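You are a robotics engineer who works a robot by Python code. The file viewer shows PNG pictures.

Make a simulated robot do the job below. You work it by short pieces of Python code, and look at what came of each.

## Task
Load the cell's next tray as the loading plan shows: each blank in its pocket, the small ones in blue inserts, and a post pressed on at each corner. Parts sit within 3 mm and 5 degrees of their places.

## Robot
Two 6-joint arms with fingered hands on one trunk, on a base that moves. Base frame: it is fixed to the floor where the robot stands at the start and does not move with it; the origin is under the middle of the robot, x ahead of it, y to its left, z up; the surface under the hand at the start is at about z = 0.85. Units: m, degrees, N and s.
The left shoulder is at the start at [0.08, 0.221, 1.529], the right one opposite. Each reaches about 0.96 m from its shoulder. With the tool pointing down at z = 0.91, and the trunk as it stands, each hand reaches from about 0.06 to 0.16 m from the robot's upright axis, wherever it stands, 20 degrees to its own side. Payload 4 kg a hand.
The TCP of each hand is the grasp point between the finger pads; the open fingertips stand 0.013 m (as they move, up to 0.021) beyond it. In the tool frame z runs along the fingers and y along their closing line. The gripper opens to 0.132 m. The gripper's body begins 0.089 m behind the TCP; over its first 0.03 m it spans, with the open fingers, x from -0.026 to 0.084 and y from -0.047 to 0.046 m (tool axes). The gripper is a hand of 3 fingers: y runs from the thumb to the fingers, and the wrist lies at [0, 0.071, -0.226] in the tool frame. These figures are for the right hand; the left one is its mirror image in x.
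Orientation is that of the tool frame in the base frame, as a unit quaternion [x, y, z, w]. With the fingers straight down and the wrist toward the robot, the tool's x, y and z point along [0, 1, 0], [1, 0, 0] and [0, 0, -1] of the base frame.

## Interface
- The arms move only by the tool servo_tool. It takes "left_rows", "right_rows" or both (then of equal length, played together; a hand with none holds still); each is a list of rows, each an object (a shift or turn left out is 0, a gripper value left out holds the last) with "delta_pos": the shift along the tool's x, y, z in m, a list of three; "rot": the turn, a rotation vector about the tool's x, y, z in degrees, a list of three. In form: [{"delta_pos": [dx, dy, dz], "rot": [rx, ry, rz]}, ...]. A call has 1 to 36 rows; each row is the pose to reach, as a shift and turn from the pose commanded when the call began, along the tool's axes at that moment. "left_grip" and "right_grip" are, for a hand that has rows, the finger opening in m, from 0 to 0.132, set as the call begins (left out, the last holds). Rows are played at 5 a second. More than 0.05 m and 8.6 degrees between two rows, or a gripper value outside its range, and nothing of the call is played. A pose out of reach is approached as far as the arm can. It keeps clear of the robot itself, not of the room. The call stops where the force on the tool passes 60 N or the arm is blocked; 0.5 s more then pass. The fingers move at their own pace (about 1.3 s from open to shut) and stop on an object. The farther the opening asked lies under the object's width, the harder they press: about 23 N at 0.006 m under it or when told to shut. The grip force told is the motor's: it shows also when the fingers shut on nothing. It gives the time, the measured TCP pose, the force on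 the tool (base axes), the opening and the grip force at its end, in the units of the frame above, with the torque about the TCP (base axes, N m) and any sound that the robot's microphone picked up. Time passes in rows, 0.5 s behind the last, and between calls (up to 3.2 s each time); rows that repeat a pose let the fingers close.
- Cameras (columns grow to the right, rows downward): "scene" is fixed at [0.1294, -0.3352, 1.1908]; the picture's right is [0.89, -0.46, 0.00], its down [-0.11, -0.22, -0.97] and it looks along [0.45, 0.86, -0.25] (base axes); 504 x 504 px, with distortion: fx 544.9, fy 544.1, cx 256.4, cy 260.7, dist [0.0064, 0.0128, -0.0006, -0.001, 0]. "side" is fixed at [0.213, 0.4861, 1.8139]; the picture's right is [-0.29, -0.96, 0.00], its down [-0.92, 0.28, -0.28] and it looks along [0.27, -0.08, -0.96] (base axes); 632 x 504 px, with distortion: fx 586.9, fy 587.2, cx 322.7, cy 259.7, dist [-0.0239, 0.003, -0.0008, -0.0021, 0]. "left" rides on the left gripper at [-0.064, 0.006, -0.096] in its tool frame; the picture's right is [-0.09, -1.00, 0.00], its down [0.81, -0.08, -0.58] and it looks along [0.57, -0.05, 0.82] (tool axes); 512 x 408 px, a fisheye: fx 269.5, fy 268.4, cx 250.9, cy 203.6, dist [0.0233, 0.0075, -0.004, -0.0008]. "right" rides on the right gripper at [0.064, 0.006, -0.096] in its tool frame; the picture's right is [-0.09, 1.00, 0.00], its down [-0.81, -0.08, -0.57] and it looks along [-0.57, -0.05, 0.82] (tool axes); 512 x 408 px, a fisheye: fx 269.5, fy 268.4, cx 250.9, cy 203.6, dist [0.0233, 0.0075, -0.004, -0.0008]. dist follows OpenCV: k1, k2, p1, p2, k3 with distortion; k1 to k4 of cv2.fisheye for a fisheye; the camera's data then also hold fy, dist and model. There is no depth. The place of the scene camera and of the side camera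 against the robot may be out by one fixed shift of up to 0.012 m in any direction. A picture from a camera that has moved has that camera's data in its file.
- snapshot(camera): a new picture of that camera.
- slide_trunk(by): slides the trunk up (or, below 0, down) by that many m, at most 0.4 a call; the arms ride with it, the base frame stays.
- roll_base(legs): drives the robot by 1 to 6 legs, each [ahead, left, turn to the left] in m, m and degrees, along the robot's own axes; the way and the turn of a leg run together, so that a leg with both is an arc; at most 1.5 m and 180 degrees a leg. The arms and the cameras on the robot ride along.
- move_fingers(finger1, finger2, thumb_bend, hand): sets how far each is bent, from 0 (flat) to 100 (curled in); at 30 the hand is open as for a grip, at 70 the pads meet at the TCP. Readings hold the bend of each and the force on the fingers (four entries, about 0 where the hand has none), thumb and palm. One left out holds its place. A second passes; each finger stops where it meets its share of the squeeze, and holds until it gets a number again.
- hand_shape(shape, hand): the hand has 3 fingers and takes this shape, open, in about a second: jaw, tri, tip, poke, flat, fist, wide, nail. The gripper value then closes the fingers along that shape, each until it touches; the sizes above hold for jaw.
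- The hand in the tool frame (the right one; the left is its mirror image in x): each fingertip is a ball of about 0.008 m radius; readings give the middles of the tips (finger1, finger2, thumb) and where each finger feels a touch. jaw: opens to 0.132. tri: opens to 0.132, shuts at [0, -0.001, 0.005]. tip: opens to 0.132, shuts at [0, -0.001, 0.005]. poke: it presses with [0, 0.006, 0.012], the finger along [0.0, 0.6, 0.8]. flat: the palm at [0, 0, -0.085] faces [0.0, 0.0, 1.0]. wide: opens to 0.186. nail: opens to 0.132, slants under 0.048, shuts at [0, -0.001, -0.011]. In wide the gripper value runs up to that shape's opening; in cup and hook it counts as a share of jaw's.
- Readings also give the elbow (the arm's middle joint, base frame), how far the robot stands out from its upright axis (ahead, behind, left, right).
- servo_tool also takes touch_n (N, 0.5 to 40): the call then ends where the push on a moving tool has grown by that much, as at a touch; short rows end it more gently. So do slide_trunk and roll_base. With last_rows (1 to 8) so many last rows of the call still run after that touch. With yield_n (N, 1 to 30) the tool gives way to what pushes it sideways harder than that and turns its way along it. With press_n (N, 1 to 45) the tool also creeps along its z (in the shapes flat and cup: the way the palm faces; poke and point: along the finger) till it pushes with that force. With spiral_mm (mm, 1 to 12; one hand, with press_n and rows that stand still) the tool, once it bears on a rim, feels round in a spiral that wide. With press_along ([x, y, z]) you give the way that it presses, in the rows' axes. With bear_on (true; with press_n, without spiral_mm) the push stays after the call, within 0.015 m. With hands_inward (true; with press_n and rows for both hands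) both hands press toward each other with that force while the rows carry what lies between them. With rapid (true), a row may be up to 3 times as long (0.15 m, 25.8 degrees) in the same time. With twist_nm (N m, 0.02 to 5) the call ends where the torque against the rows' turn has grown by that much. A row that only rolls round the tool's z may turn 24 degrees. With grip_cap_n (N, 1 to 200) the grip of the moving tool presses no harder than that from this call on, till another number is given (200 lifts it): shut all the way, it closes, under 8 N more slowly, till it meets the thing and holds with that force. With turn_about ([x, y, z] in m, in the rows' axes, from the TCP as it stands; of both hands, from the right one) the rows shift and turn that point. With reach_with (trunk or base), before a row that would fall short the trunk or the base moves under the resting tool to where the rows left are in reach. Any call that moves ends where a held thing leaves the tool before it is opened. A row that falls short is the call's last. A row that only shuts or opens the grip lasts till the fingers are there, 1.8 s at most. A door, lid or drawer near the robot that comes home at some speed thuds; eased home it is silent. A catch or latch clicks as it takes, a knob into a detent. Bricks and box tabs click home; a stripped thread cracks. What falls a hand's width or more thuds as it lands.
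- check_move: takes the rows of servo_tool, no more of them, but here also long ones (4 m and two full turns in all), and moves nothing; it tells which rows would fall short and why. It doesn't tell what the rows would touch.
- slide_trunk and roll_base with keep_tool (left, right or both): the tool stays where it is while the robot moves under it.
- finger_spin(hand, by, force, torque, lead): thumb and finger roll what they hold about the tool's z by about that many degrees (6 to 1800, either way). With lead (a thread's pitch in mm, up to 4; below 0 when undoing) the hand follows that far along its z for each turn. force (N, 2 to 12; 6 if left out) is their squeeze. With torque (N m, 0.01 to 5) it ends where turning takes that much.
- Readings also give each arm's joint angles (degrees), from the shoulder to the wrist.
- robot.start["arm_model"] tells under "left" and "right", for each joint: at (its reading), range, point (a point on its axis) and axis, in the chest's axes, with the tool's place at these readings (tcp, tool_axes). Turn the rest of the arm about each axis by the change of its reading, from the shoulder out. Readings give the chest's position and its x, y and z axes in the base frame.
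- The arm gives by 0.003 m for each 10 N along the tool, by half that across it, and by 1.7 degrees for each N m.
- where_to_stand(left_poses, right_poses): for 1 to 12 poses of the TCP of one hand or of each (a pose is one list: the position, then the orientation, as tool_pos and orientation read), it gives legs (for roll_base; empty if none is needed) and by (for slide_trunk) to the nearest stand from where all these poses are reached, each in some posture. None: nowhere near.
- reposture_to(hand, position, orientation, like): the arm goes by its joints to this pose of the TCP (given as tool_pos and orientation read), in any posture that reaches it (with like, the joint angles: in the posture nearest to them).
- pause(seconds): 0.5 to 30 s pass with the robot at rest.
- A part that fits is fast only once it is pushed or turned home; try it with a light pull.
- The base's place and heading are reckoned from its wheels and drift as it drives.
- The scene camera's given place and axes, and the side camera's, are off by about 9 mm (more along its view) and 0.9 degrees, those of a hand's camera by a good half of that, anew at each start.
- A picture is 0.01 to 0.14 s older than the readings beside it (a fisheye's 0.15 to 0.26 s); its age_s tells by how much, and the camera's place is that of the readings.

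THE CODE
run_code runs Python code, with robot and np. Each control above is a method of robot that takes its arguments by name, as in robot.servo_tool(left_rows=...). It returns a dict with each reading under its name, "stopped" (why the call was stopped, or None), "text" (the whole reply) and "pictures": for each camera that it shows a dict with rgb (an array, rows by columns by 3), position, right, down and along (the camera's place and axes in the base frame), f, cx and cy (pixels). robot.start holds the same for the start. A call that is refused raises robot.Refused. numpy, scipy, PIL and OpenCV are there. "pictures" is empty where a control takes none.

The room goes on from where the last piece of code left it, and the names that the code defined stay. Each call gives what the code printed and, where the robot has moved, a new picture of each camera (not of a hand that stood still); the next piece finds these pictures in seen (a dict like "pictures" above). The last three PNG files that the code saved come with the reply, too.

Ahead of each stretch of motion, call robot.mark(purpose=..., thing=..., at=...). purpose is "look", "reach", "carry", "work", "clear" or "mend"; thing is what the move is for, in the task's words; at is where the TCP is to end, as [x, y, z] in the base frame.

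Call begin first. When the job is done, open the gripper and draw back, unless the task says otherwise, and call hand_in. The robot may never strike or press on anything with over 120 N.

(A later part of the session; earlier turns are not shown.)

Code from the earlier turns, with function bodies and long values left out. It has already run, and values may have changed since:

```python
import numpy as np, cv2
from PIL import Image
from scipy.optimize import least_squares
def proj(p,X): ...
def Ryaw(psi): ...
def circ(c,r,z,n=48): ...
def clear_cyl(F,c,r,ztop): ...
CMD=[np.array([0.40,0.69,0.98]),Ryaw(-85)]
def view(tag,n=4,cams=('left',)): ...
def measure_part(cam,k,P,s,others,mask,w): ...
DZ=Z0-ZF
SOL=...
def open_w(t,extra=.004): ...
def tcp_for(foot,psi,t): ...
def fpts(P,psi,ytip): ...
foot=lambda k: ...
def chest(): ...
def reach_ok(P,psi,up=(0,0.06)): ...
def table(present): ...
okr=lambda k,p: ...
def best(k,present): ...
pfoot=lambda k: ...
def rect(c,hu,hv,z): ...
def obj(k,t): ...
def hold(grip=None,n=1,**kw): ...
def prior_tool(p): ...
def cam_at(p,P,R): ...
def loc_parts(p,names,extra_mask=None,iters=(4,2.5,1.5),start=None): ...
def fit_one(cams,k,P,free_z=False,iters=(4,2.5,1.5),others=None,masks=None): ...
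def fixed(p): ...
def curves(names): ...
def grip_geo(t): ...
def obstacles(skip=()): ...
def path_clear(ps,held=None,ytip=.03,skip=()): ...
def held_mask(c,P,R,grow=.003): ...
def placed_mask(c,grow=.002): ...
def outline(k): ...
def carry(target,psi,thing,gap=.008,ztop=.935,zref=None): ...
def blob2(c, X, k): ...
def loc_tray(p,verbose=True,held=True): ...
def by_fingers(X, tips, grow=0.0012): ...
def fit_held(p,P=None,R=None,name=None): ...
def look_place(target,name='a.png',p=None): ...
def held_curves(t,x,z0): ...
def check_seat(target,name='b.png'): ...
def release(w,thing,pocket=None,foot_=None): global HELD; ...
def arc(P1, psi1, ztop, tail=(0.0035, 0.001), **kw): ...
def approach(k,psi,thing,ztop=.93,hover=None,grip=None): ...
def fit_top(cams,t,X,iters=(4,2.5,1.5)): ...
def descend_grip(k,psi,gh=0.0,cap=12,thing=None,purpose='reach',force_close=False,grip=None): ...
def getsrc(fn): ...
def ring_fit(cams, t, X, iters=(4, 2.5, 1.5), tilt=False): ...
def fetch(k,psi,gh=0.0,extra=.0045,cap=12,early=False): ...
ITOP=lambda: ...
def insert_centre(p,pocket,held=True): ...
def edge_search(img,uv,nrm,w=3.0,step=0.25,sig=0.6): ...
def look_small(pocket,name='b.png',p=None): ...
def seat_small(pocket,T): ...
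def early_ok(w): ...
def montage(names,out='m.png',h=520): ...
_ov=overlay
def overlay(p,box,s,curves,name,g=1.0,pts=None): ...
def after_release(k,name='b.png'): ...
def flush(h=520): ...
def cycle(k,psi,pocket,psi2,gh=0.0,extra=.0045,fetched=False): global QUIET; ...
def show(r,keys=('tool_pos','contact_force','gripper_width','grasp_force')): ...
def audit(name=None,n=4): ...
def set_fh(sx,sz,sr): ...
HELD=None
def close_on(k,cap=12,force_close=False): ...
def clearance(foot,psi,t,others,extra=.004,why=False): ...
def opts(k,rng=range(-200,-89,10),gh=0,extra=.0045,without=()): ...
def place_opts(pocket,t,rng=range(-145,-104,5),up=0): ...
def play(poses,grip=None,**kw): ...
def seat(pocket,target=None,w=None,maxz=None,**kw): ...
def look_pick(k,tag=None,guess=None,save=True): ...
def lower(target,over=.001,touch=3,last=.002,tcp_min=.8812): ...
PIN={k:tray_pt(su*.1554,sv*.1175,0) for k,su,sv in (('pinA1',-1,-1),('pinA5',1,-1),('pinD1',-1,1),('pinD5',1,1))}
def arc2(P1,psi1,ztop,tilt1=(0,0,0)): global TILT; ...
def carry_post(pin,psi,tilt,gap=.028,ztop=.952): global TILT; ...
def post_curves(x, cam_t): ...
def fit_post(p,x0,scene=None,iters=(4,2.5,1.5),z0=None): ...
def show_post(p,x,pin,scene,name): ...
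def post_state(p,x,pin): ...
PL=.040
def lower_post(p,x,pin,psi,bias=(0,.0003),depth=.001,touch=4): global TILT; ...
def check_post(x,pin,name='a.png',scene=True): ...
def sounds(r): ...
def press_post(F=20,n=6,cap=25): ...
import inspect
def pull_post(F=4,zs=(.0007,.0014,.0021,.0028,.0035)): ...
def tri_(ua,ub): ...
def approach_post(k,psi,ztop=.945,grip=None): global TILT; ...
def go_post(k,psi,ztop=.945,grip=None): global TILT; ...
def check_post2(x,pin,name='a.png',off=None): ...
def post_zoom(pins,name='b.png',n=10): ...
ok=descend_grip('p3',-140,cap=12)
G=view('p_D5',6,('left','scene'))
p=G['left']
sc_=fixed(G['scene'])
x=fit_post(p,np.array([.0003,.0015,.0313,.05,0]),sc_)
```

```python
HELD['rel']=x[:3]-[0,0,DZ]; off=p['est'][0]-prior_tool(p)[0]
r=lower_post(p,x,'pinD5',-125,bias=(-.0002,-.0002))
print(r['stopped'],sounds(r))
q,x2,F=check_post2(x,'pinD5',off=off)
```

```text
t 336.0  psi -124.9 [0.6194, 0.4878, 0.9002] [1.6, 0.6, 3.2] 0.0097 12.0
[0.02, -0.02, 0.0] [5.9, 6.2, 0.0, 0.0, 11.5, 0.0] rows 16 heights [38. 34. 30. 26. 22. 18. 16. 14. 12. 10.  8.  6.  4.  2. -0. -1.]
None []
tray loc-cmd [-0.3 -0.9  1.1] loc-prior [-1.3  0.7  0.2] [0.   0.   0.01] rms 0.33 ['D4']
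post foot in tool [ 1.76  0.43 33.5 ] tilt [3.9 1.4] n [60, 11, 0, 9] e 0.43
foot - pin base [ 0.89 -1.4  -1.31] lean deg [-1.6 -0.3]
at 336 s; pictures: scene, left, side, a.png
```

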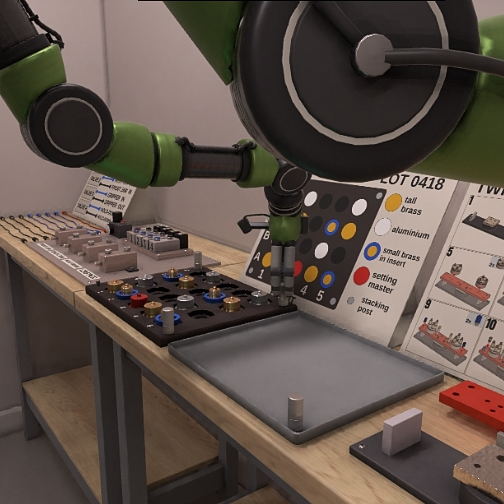

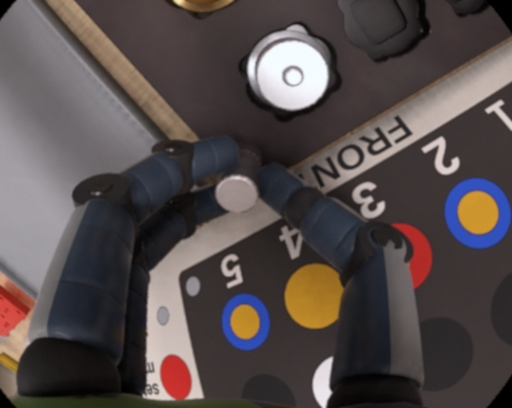

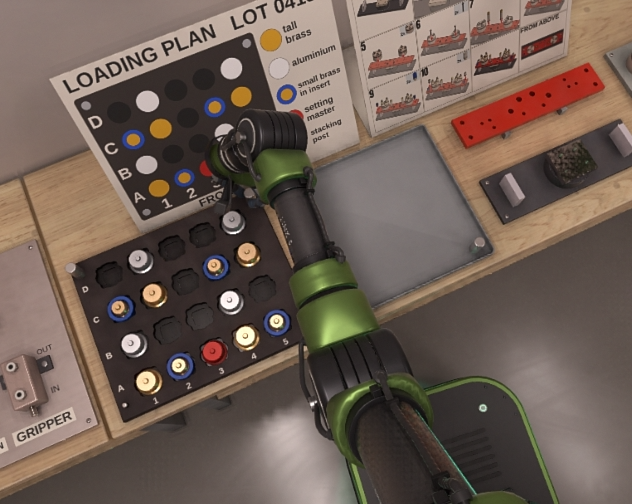

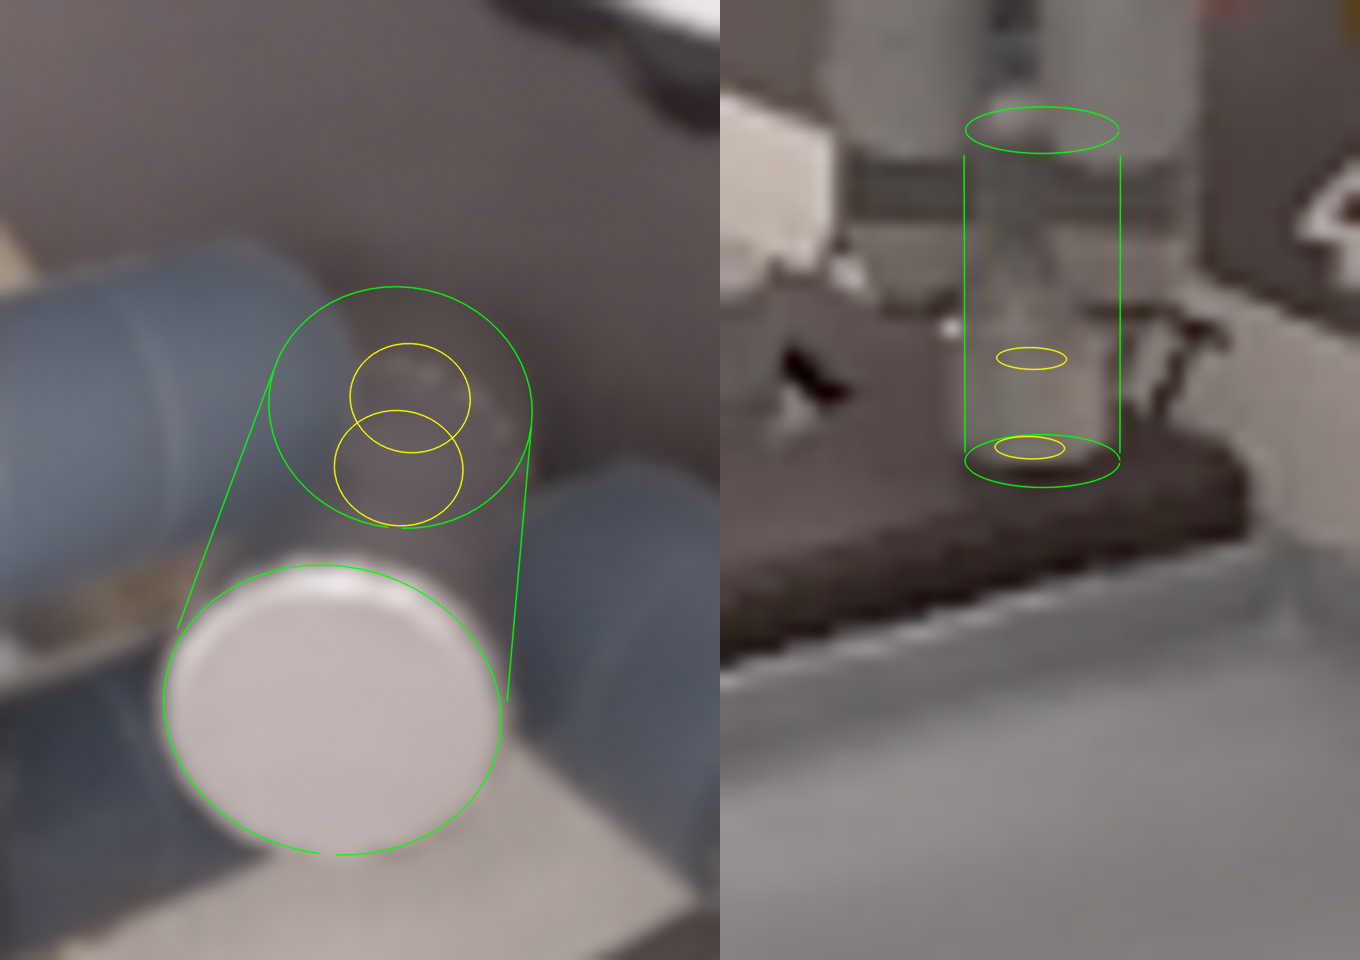

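```python
def press_pull(F=20):
    r=press_post(F=F,n=6); snap=any('snap' in s for s in sounds(r))
    return r,snap
def pull_after(r):
    d=r['left_contact_force'][2]/2270
    r=pull_post(4,tuple(d*np.array([.3,.6,.85]))+tuple(d+np.array([.0003,.0013,.0023,.0033,.0043,.0053,.0063,.0073])))
    print(r['left_fingertips'],r['left_finger forces'],r['left_moment']); return r
r,snap=press_pull(); print('snap',snap)
if snap: r=pull_after(r)
q,x2,F=check_post2(x,'pinD5',off=off)
```

```text
t 337.4 None dz -3.3 mm [0.6206, 0.489, 0.8969] [-2.1, 2.4, 19.4] [-0.09, 0.03, -0.02] 0.0113 22.7 ['heard: snap']
snap True
t 339.7 stopped in row 9 (left hand): the force on the tool changed by as much as was asked; the commanded pose now lies on the row's line, as far along as the tool got dz 0.9 mm [0.6213, 0.4872, 0.8978] [2.1, 2.6, -1.3] None 0.0111 23.1 ["stopped in row 9 (left hand): the force on the tool changed by as much as was asked; the commanded pose now lies on the row's line, as far along as the tool got"]
[[-0.0121, 0.0113, 0.0032], [0.0129, 0.0095, 0.0035], [0.0001, -0.0125, 0.0018]] [13.1, 14.4, 0.0, 0.0, 23.4, 0.1] [0.01, -0.04, -0.02]
no tray marks; prior used
post foot in tool [ 1.32  1.2  32.54] tilt [3.4 0.1] n [60, 15, 1, 11] e 0.31
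foot - pin base [ 1.88 -0.85 -2.48] lean deg [-0.2 -0.6]
at 340 s; pictures: scene, side, a.png
```

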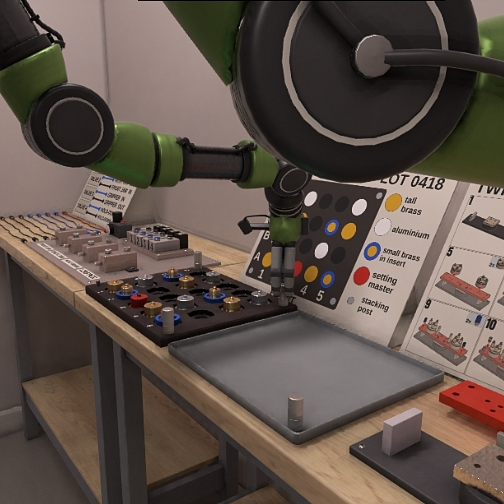

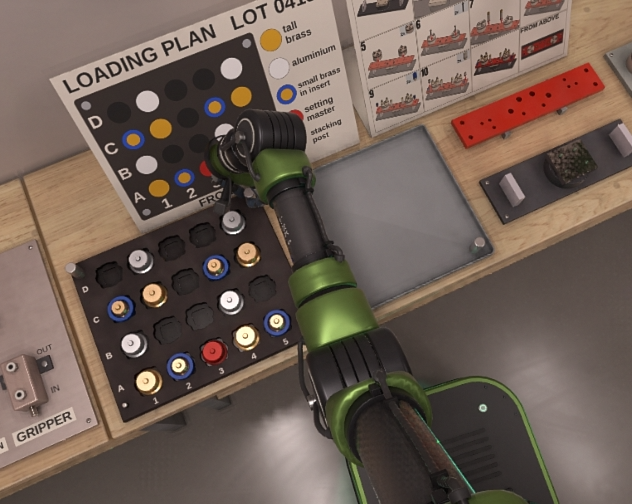

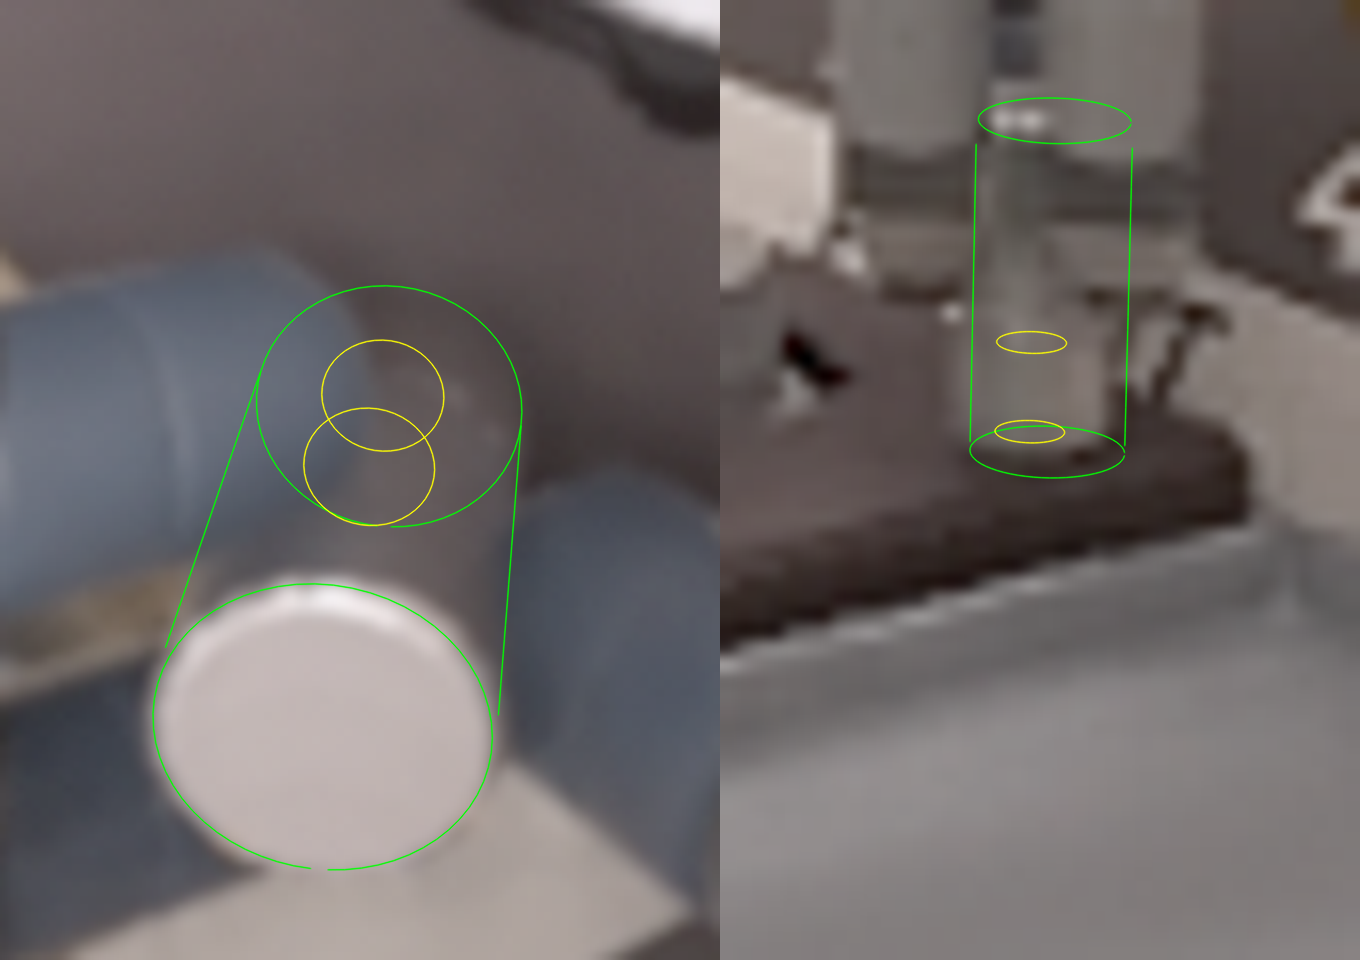

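```python
r=release(.028,'stacking post','pinD5',PIN['pinD5'])
print(r['left_contact_force'],r['left_fingertips'],r['left_finger forces'])
q=view('rel_p3',3)['left']
try: P,R=loc_tray(q)
except UnboundLocalError: P,R=prior_tool(q); print('prior',(P-CMD[0])*1000)
CMD[0]=np.r_[.5*(CMD[0]+P)[:2],P[2]]
assert max(r['left_finger forces'])<1.5
r=go_post('p4',-140,ztop=.945)
print(look_pick('p4'))
post_zoom(['pinD5'])
```

```text
t 340.9  psi -124.9 [0.6204, 0.487, 0.8985] [0.2, -0.7, -0.1] 0.0299 0.1
[0.2, -0.7, -0.1] [[-0.0127, 0.0216, 0.0059], [0.0117, 0.0222, 0.0051], [0.0009, -0.0232, 0.004]] [0.0, 0.1, 0.1, 0.1, 0.1, 0.0]
tray loc-cmd [-0.2 -1.6 -0.2] loc-prior [-1.   0.5  0.1] [0.   0.   0.01] rms 0.28 ['D4']
rows 20 clear [  8.   8.   9.  14.  21.  33.  56.  82. 108. 135. 111.  85.  62.  44.  37.  29.  22.  16.  14.  13.]
t 345.2  psi -139.9 [0.4321, 0.1449, 0.912] [0.2, -0.6, 0.4] 0.029 0.1
loc-cmd [ 0.3  1.4 -0. ] loc-prior [ 0.5  1.2 -0. ] n 60 e 0.19 | p4 shift [-0. -0.  0.] n 60 e 0.20
(array([-0., -0.,  0.]), 60, np.float64(0.2028315238839763))
at 345 s; pictures: scene, left, side, a.png, b.png
```

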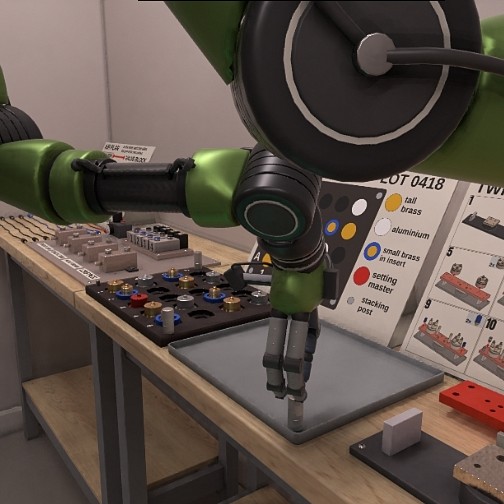

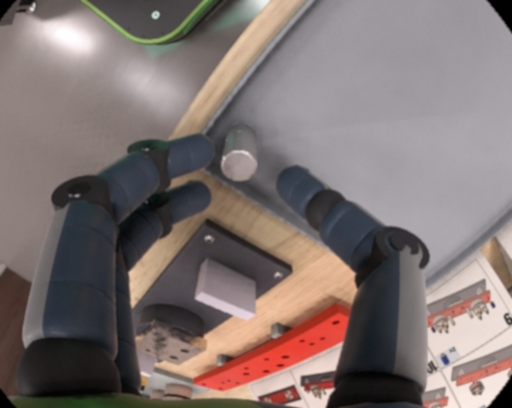

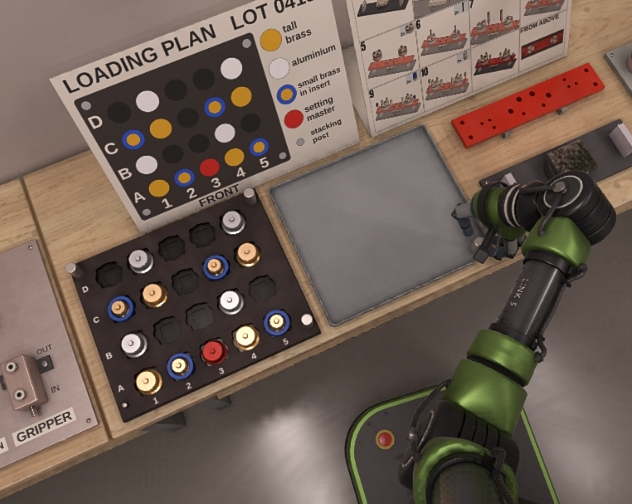

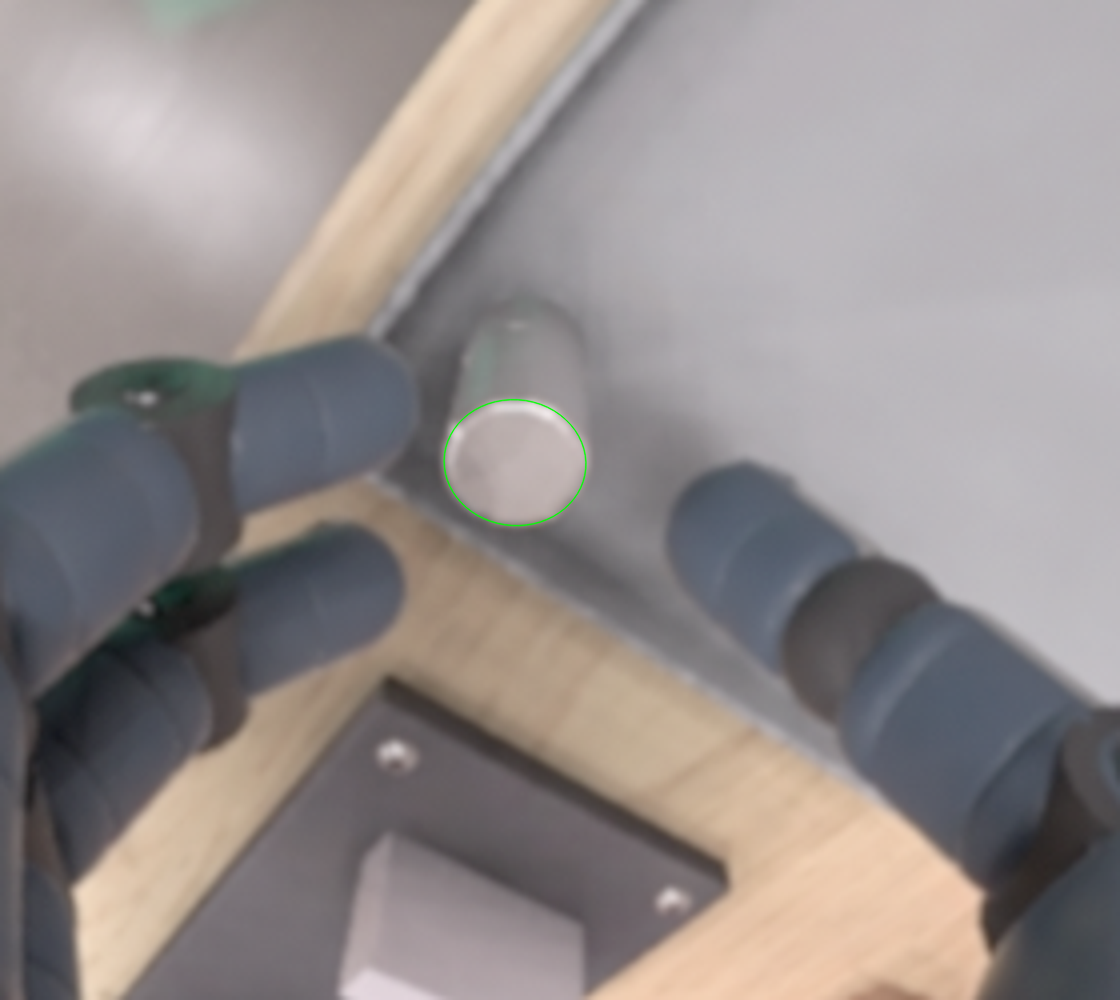

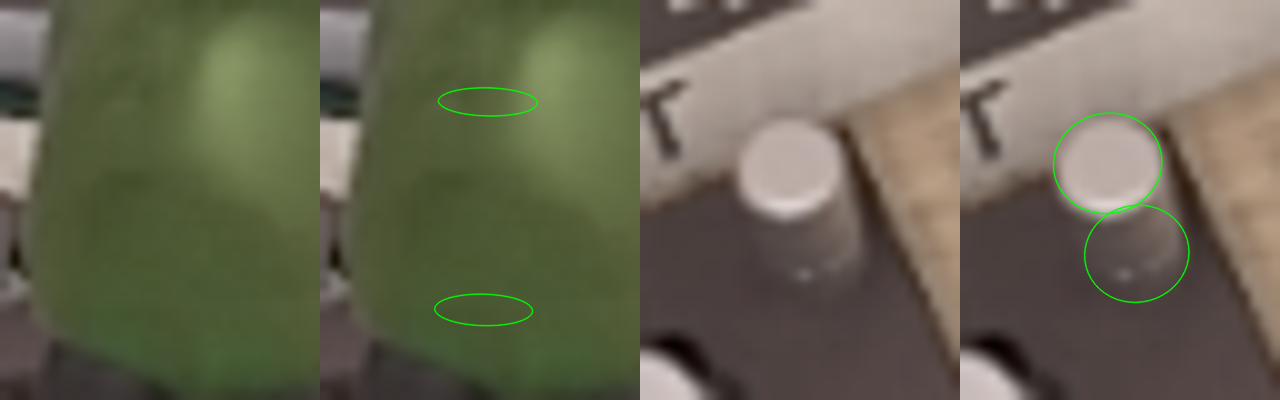

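```python
ok=descend_grip('p4',-140,cap=12); print(ok,HELD)
```

```text
t 346.9  psi -139.9 [0.432, 0.1425, 0.8853] [-0.8, -0.9, 0.0] 0.029 0.0
at grip: loc-cmd [ 0.  -0.6 -0.6] part in tool [-0.4  1.7 28.3] n 60 e 0.20
t 348.4  psi -139.9 [0.4321, 0.1425, 0.8851] [0.2, -0.3, -0.7] 0.007 8.2
tips [[-0.0116, 0.0112, 0.0048], [0.0121, 0.0124, 0.0052], [0.0003, -0.0126, 0.0038]]
True {'k': 'p4', 'rel': array([0.0002, 0.0022, 0.0275]), 'P': array([0.4323, 0.1435, 0.8851])}
at 348 s; pictures: scene, left, side, a.png
```

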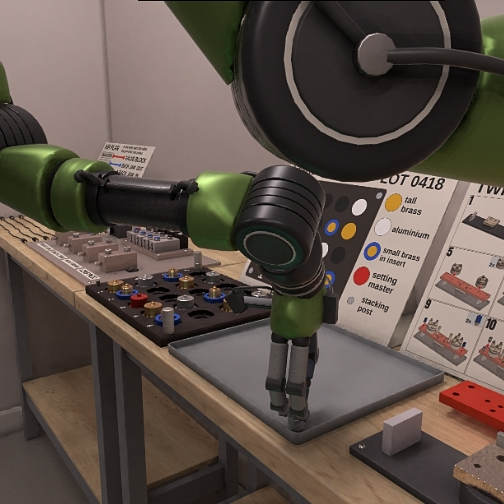

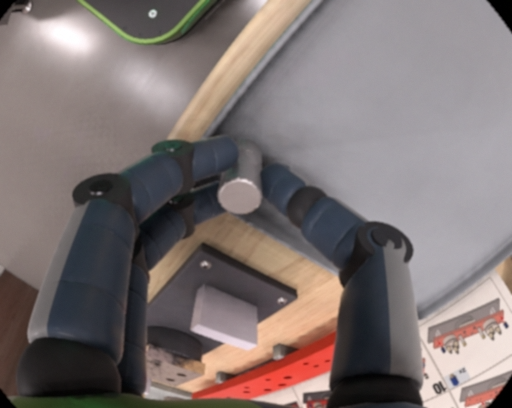

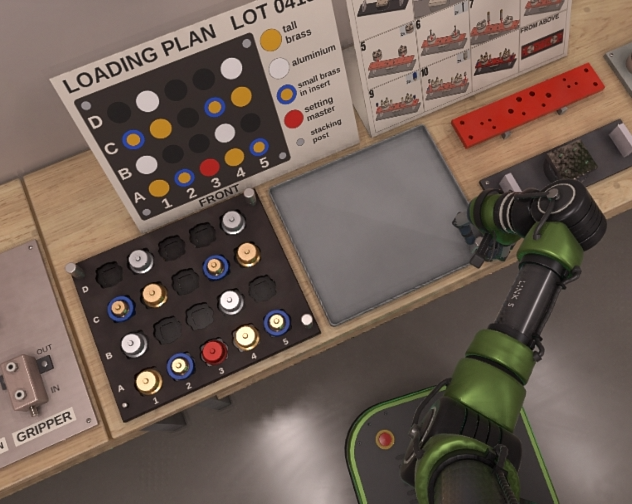

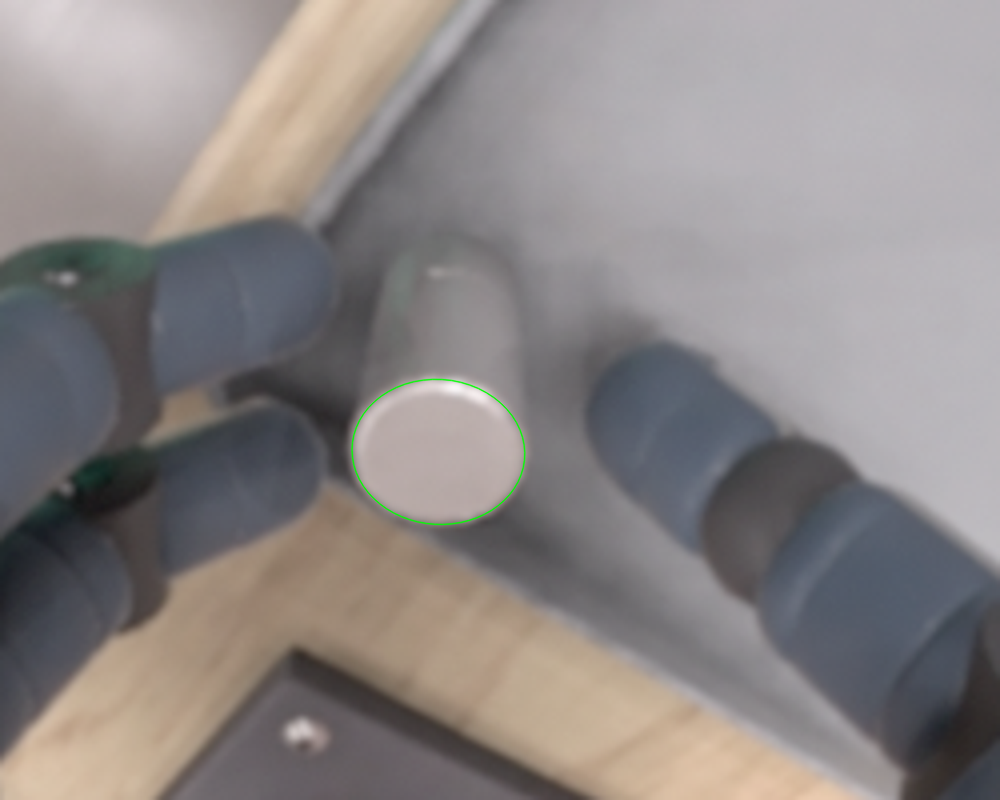

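```python
HELD['rel']=np.array([.0003,.0012,.028])
r=carry_post('pinA1',-105,np.radians([-2.8,0,0]),ztop=.962)
G=view('p_A1',6,('left','scene')); p=G['left']; sc_=fixed(G['scene'])
try: loc_tray(p)
except UnboundLocalError: p['est']=prior_tool(p); print('prior only',(p['est'][0]-CMD[0])*1000)
x=fit_post(p,np.array([.0003,.0012,.0308,.05,0]),sc_); post_state(p,x,'pinA1'); show_post(p,x,'pinA1',sc_,'a.png')
```

```text
rows 29 clear [269. 270. 271. 273. 275. 270. 250. 220. 190. 159. 129.  95.  60.  25.  24.  24.  24.  37.  44.  41.  37.  37.  37.  37.  40.  33.  28.  25.  25.]
t 354.5  psi -105.2 [0.3415, 0.7618, 0.9396] [-0.2, 0.8, -0.2] 0.0065 8.3
prior only [ 1.0683 -0.7071  1.5287]
post foot in tool [ 0.73  0.89 30.86] tilt [3.  1.6] n [60, 18, 5, 13, 18, 3, 9] e 0.23
foot - pin base [ 1.36 -0.67 40.71] lean deg [-1.3  0.3]
at 354 s; pictures: scene, left, side, a.png
```

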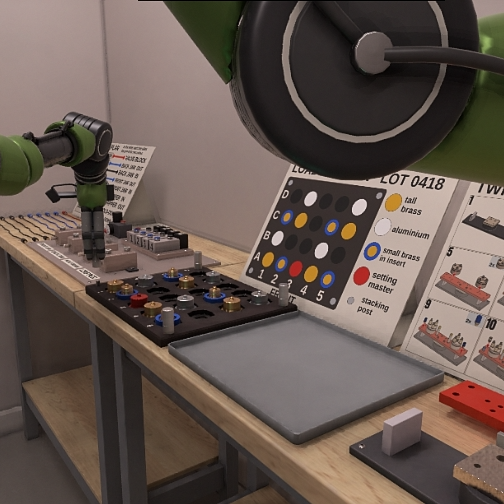

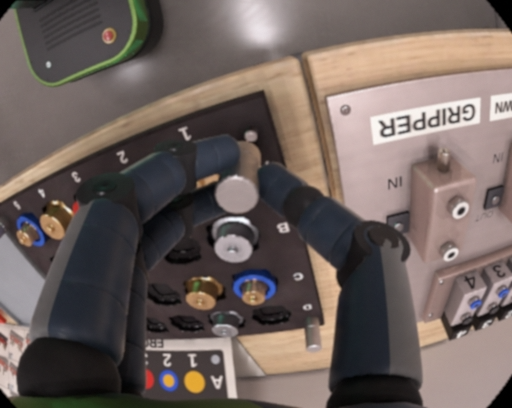

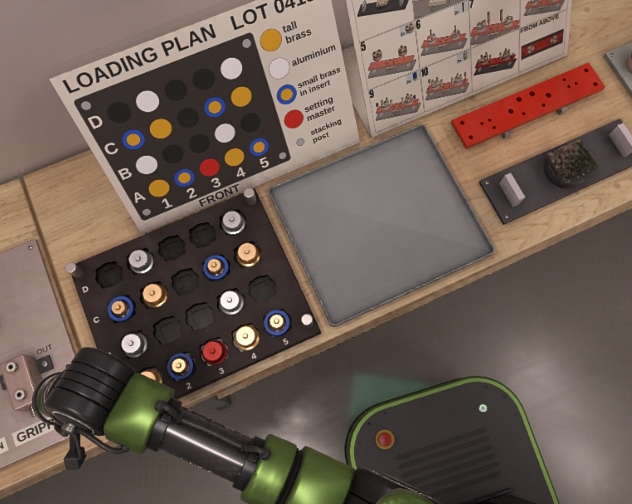

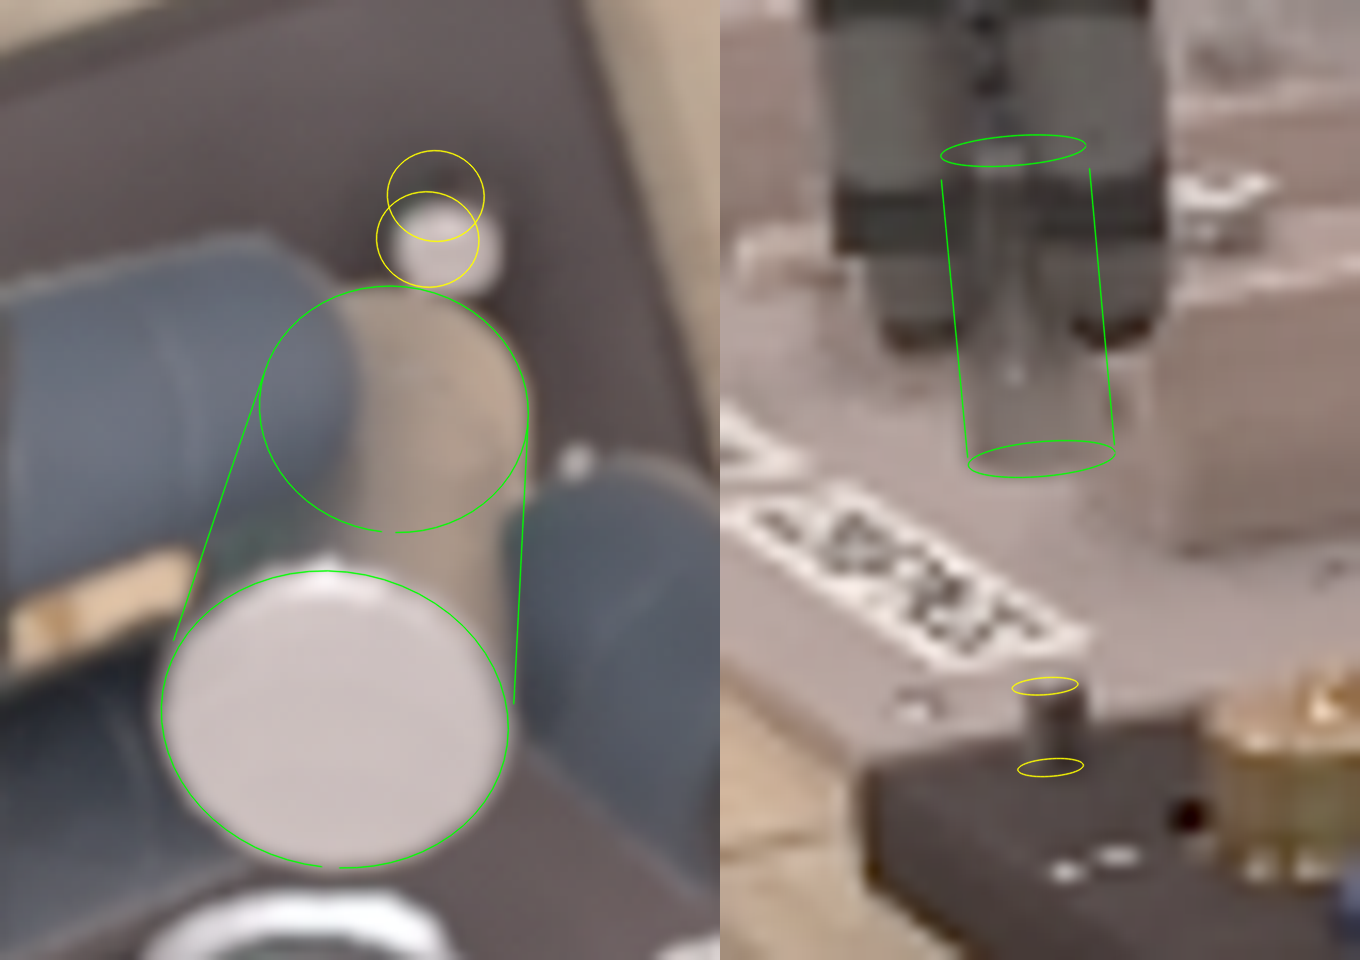

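```python
P0p,R0p=prior_tool(p); top=PIN['pinA1']+[0,0,.0108]; d=np.array([-.0012,-.0012])
for w in (2.5,1.5,1.2):
    c=cam_at(p,P0p+np.r_[d,.0005],R0p); C=circ(top,.0039,top[2]); uv=proj(c,C); tg=np.roll(uv,-1,0)-np.roll(uv,1,0); N=np.c_[tg[:,1],-tg[:,0]]; N/=np.linalg.norm(N,axis=1)[:,None]
    o,st=edge_search(c['rgb'],uv,N,w); g=(np.abs(o)<w-.2)&(st>.15)&(uv[:,1]<uv[:,1].mean()+3.5); Q=(uv+o[:,None]*N)[g]
    s=least_squares(lambda v:((proj(cam_at(p,P0p+np.r_[v[:2],.0005],R0p),circ(top,v[2],top[2])[g])-Q)*N[g]).sum(1),np.r_[d,.004],loss='cauchy',x_scale=.001); d=s.x[:2]
print('tool vs prior',d*1000,'pin r',s.x[2]*1000,g.sum())
p['est']=(P0p+np.r_[d,.0005],R0p)
# the scene camera sees this pin about 1.2 mm to the right of its drawn place: shift that camera to match
sc2=dict(sc_); sc2['position']=sc_['position']-.0012*np.array([.98,-.19,0])
x=fit_post(p,np.array([.0003,.0012,.0308,.05,0]),sc2); post_state(p,x,'pinA1'); show_post(p,x,'pinA1',sc2,'a.png')
```

```text
tool vs prior [-1.4547 -1.3657] pin r 3.9163206337502596 35
post foot in tool [ 0.74  0.89 30.89] tilt [3.  1.6] n [60, 18, 5, 13, 18, 3, 9] e 0.24
foot - pin base [-0.08 -2.04 41.18] lean deg [-1.3  0.2]
at 354 s; pictures: a.png
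```

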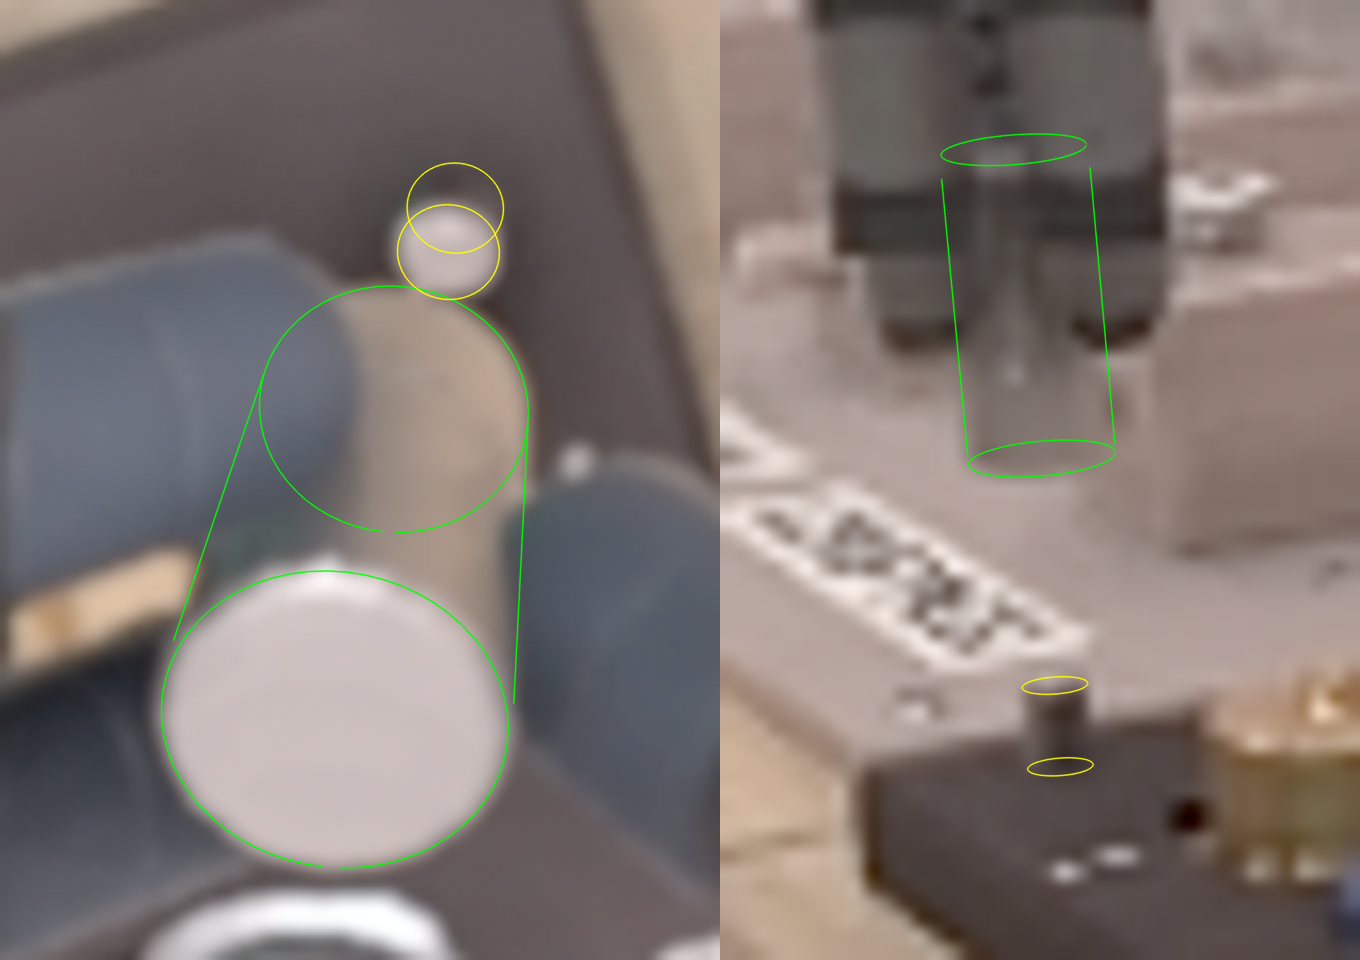

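```python
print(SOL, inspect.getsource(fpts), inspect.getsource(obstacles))
O=obstacles(('p4',))
for psi in (-115,-110,-105,-100,-95,-90):
    R1=Ryaw(psi)@rv(np.radians([-3,-1,0])); Q=PIN['pinA1']-R1@np.array([.0007,.0009,.0285])
    print(psi,[round(1000*min(clear_cyl(fpts(Q,psi,y),c,r,zt) for c,r,zt in O),1) for y in (.013,.02,.022)],reach_ok(Q,psi,(0,.05)))
```

```text
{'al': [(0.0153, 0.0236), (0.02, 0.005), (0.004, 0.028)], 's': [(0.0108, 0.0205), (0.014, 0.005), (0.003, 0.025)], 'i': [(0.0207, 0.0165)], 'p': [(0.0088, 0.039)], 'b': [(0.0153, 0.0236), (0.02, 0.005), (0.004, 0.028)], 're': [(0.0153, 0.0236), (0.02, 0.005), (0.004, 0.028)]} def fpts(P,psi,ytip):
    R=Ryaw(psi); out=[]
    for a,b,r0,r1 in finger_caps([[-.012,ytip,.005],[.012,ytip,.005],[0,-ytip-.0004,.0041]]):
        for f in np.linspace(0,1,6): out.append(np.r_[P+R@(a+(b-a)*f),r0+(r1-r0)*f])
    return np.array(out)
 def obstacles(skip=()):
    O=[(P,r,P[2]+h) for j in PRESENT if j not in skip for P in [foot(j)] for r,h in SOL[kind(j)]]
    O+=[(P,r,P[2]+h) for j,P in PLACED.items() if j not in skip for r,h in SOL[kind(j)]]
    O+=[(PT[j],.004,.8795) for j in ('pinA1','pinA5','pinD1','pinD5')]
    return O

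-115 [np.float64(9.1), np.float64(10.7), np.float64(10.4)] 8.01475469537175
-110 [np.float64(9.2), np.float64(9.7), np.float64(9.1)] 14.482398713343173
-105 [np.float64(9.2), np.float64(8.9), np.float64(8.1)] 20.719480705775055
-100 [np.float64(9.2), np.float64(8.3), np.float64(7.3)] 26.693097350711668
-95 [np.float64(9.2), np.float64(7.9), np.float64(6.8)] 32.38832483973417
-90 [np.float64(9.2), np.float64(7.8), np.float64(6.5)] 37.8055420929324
at 354 s; pictures: none, as the robot has not moved
```

```python
x[4]=np.radians(1.1); HELD['rel']=x[:3]-[0,0,DZ]; off=p['est'][0]-prior_tool(p)[0]
r=lower_post(p,x,'pinA1',-105,bias=(0,0))
print(r['stopped'],sounds(r))
q,x2,F=check_post2(x,'pinA1',off=off)
```

```text
t 358.5 STOP stopped in row 16 (left hand): the force on the tool changed by as muc psi -104.8 [0.3418, 0.7642, 0.8981] [-1.0, -2.8, -0.6] 0.007 12.0 heard: snap
[0.0, 0.02, 0.02] [8.1, 7.8, 0.0, 0.1, 11.5, 0.1] rows 16 heights [39. 35. 31. 27. 23. 19. 15. 13. 11.  9.  7.  5.  3.  1. -1. -1.]
stopped in row 16 (left hand): the force on the tool changed by as much as was asked; the commanded pose now lies on the row's line, as far along as the tool got ['heard: snap', "stopped in row 16 (left hand): the force on the tool changed by as much as was asked; the commanded pose now lies on the row's line, as far along as the tool got"]
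tray loc-cmd [0.2 0.5 0.5] loc-prior [-0.3 -0.8 -0.4] [-0.01  0.    0.  ] rms 0.64 ['B2[0.2 1.2]', 'LB']
post foot in tool [ 1.34  1.12 31.38] tilt [3.1 1.3] n [59, 17, 1, 8] e 0.33
foot - pin base [ 0.91  0.15 -1.02] lean deg [-0.6 -0.2]
at 358 s; pictures: scene, left, side, a.png
```

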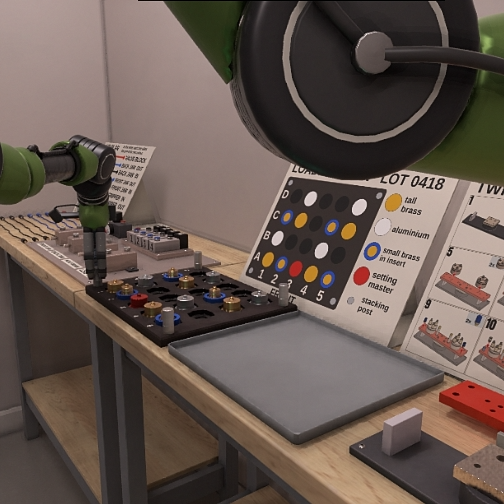

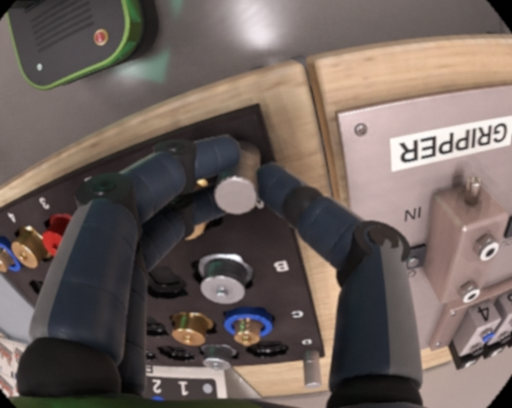

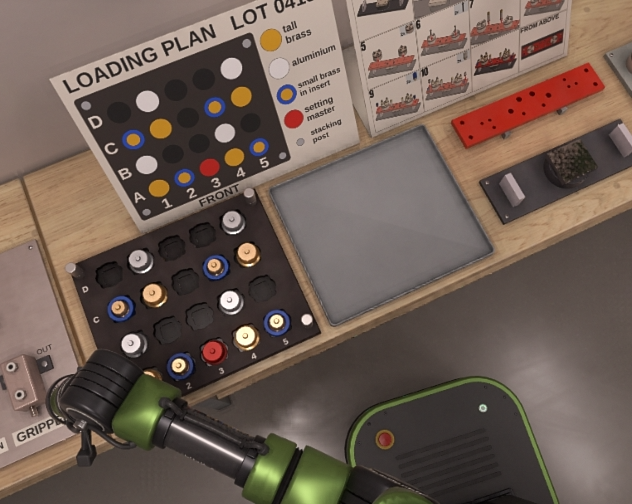

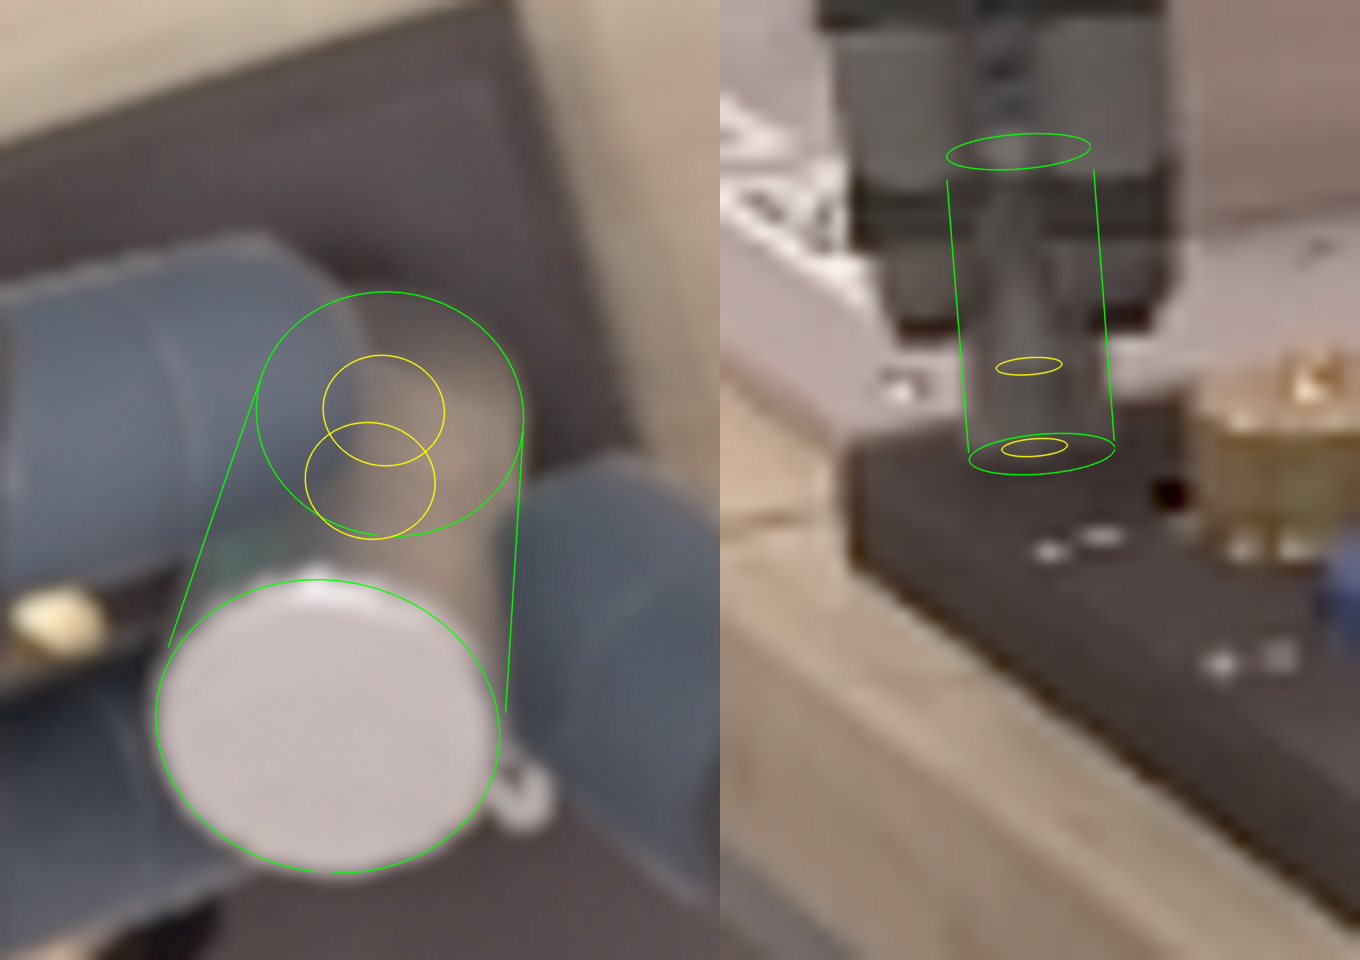

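```python
r,snap=press_pull(18)
r=pull_after(r)
q,x2,F=check_post2(x,'pinA1',off=off)
```

```text
t 360.1 None dz -1.9 mm [0.343, 0.7646, 0.8962] [-2.1, -1.4, 19.0] [-0.1, 0.03, 0.02] 0.0086 22.5 []
t 362.5 stopped in row 9 (left hand): the force on the tool changed by as much as was asked; the commanded pose now lies on the row's line, as far along as the tool got dz 2.5 mm [0.3417, 0.7642, 0.8987] [2.0, 0.0, -1.9] None 0.007 21.0 ["stopped in row 9 (left hand): the force on the tool changed by as much as was asked; the commanded pose now lies on the row's line, as far along as the tool got"]
[[-0.012, 0.01, 0.0053], [0.0111, 0.0116, 0.0054], [0.0004, -0.0113, 0.0029]] [13.6, 14.0, 0.0, 0.1, 20.0, 0.0] [-0.03, -0.02, 0.04]
tray loc-cmd [ 0.5  1.1 -0.2] loc-prior [-0.4 -0.6 -0.5] [-0.01  0.    0.01] rms 0.54 ['B2[0.2 1. ]', 'LB']
post foot in tool [ 1.59  1.9  31.54] tilt [3.4 0.7] n [58, 18, 1, 8] e 0.35
foot - pin base [ 1.27 -0.08 -1.83] lean deg [-0.1 -0.6]
at 362 s; pictures: scene, side, a.png
```

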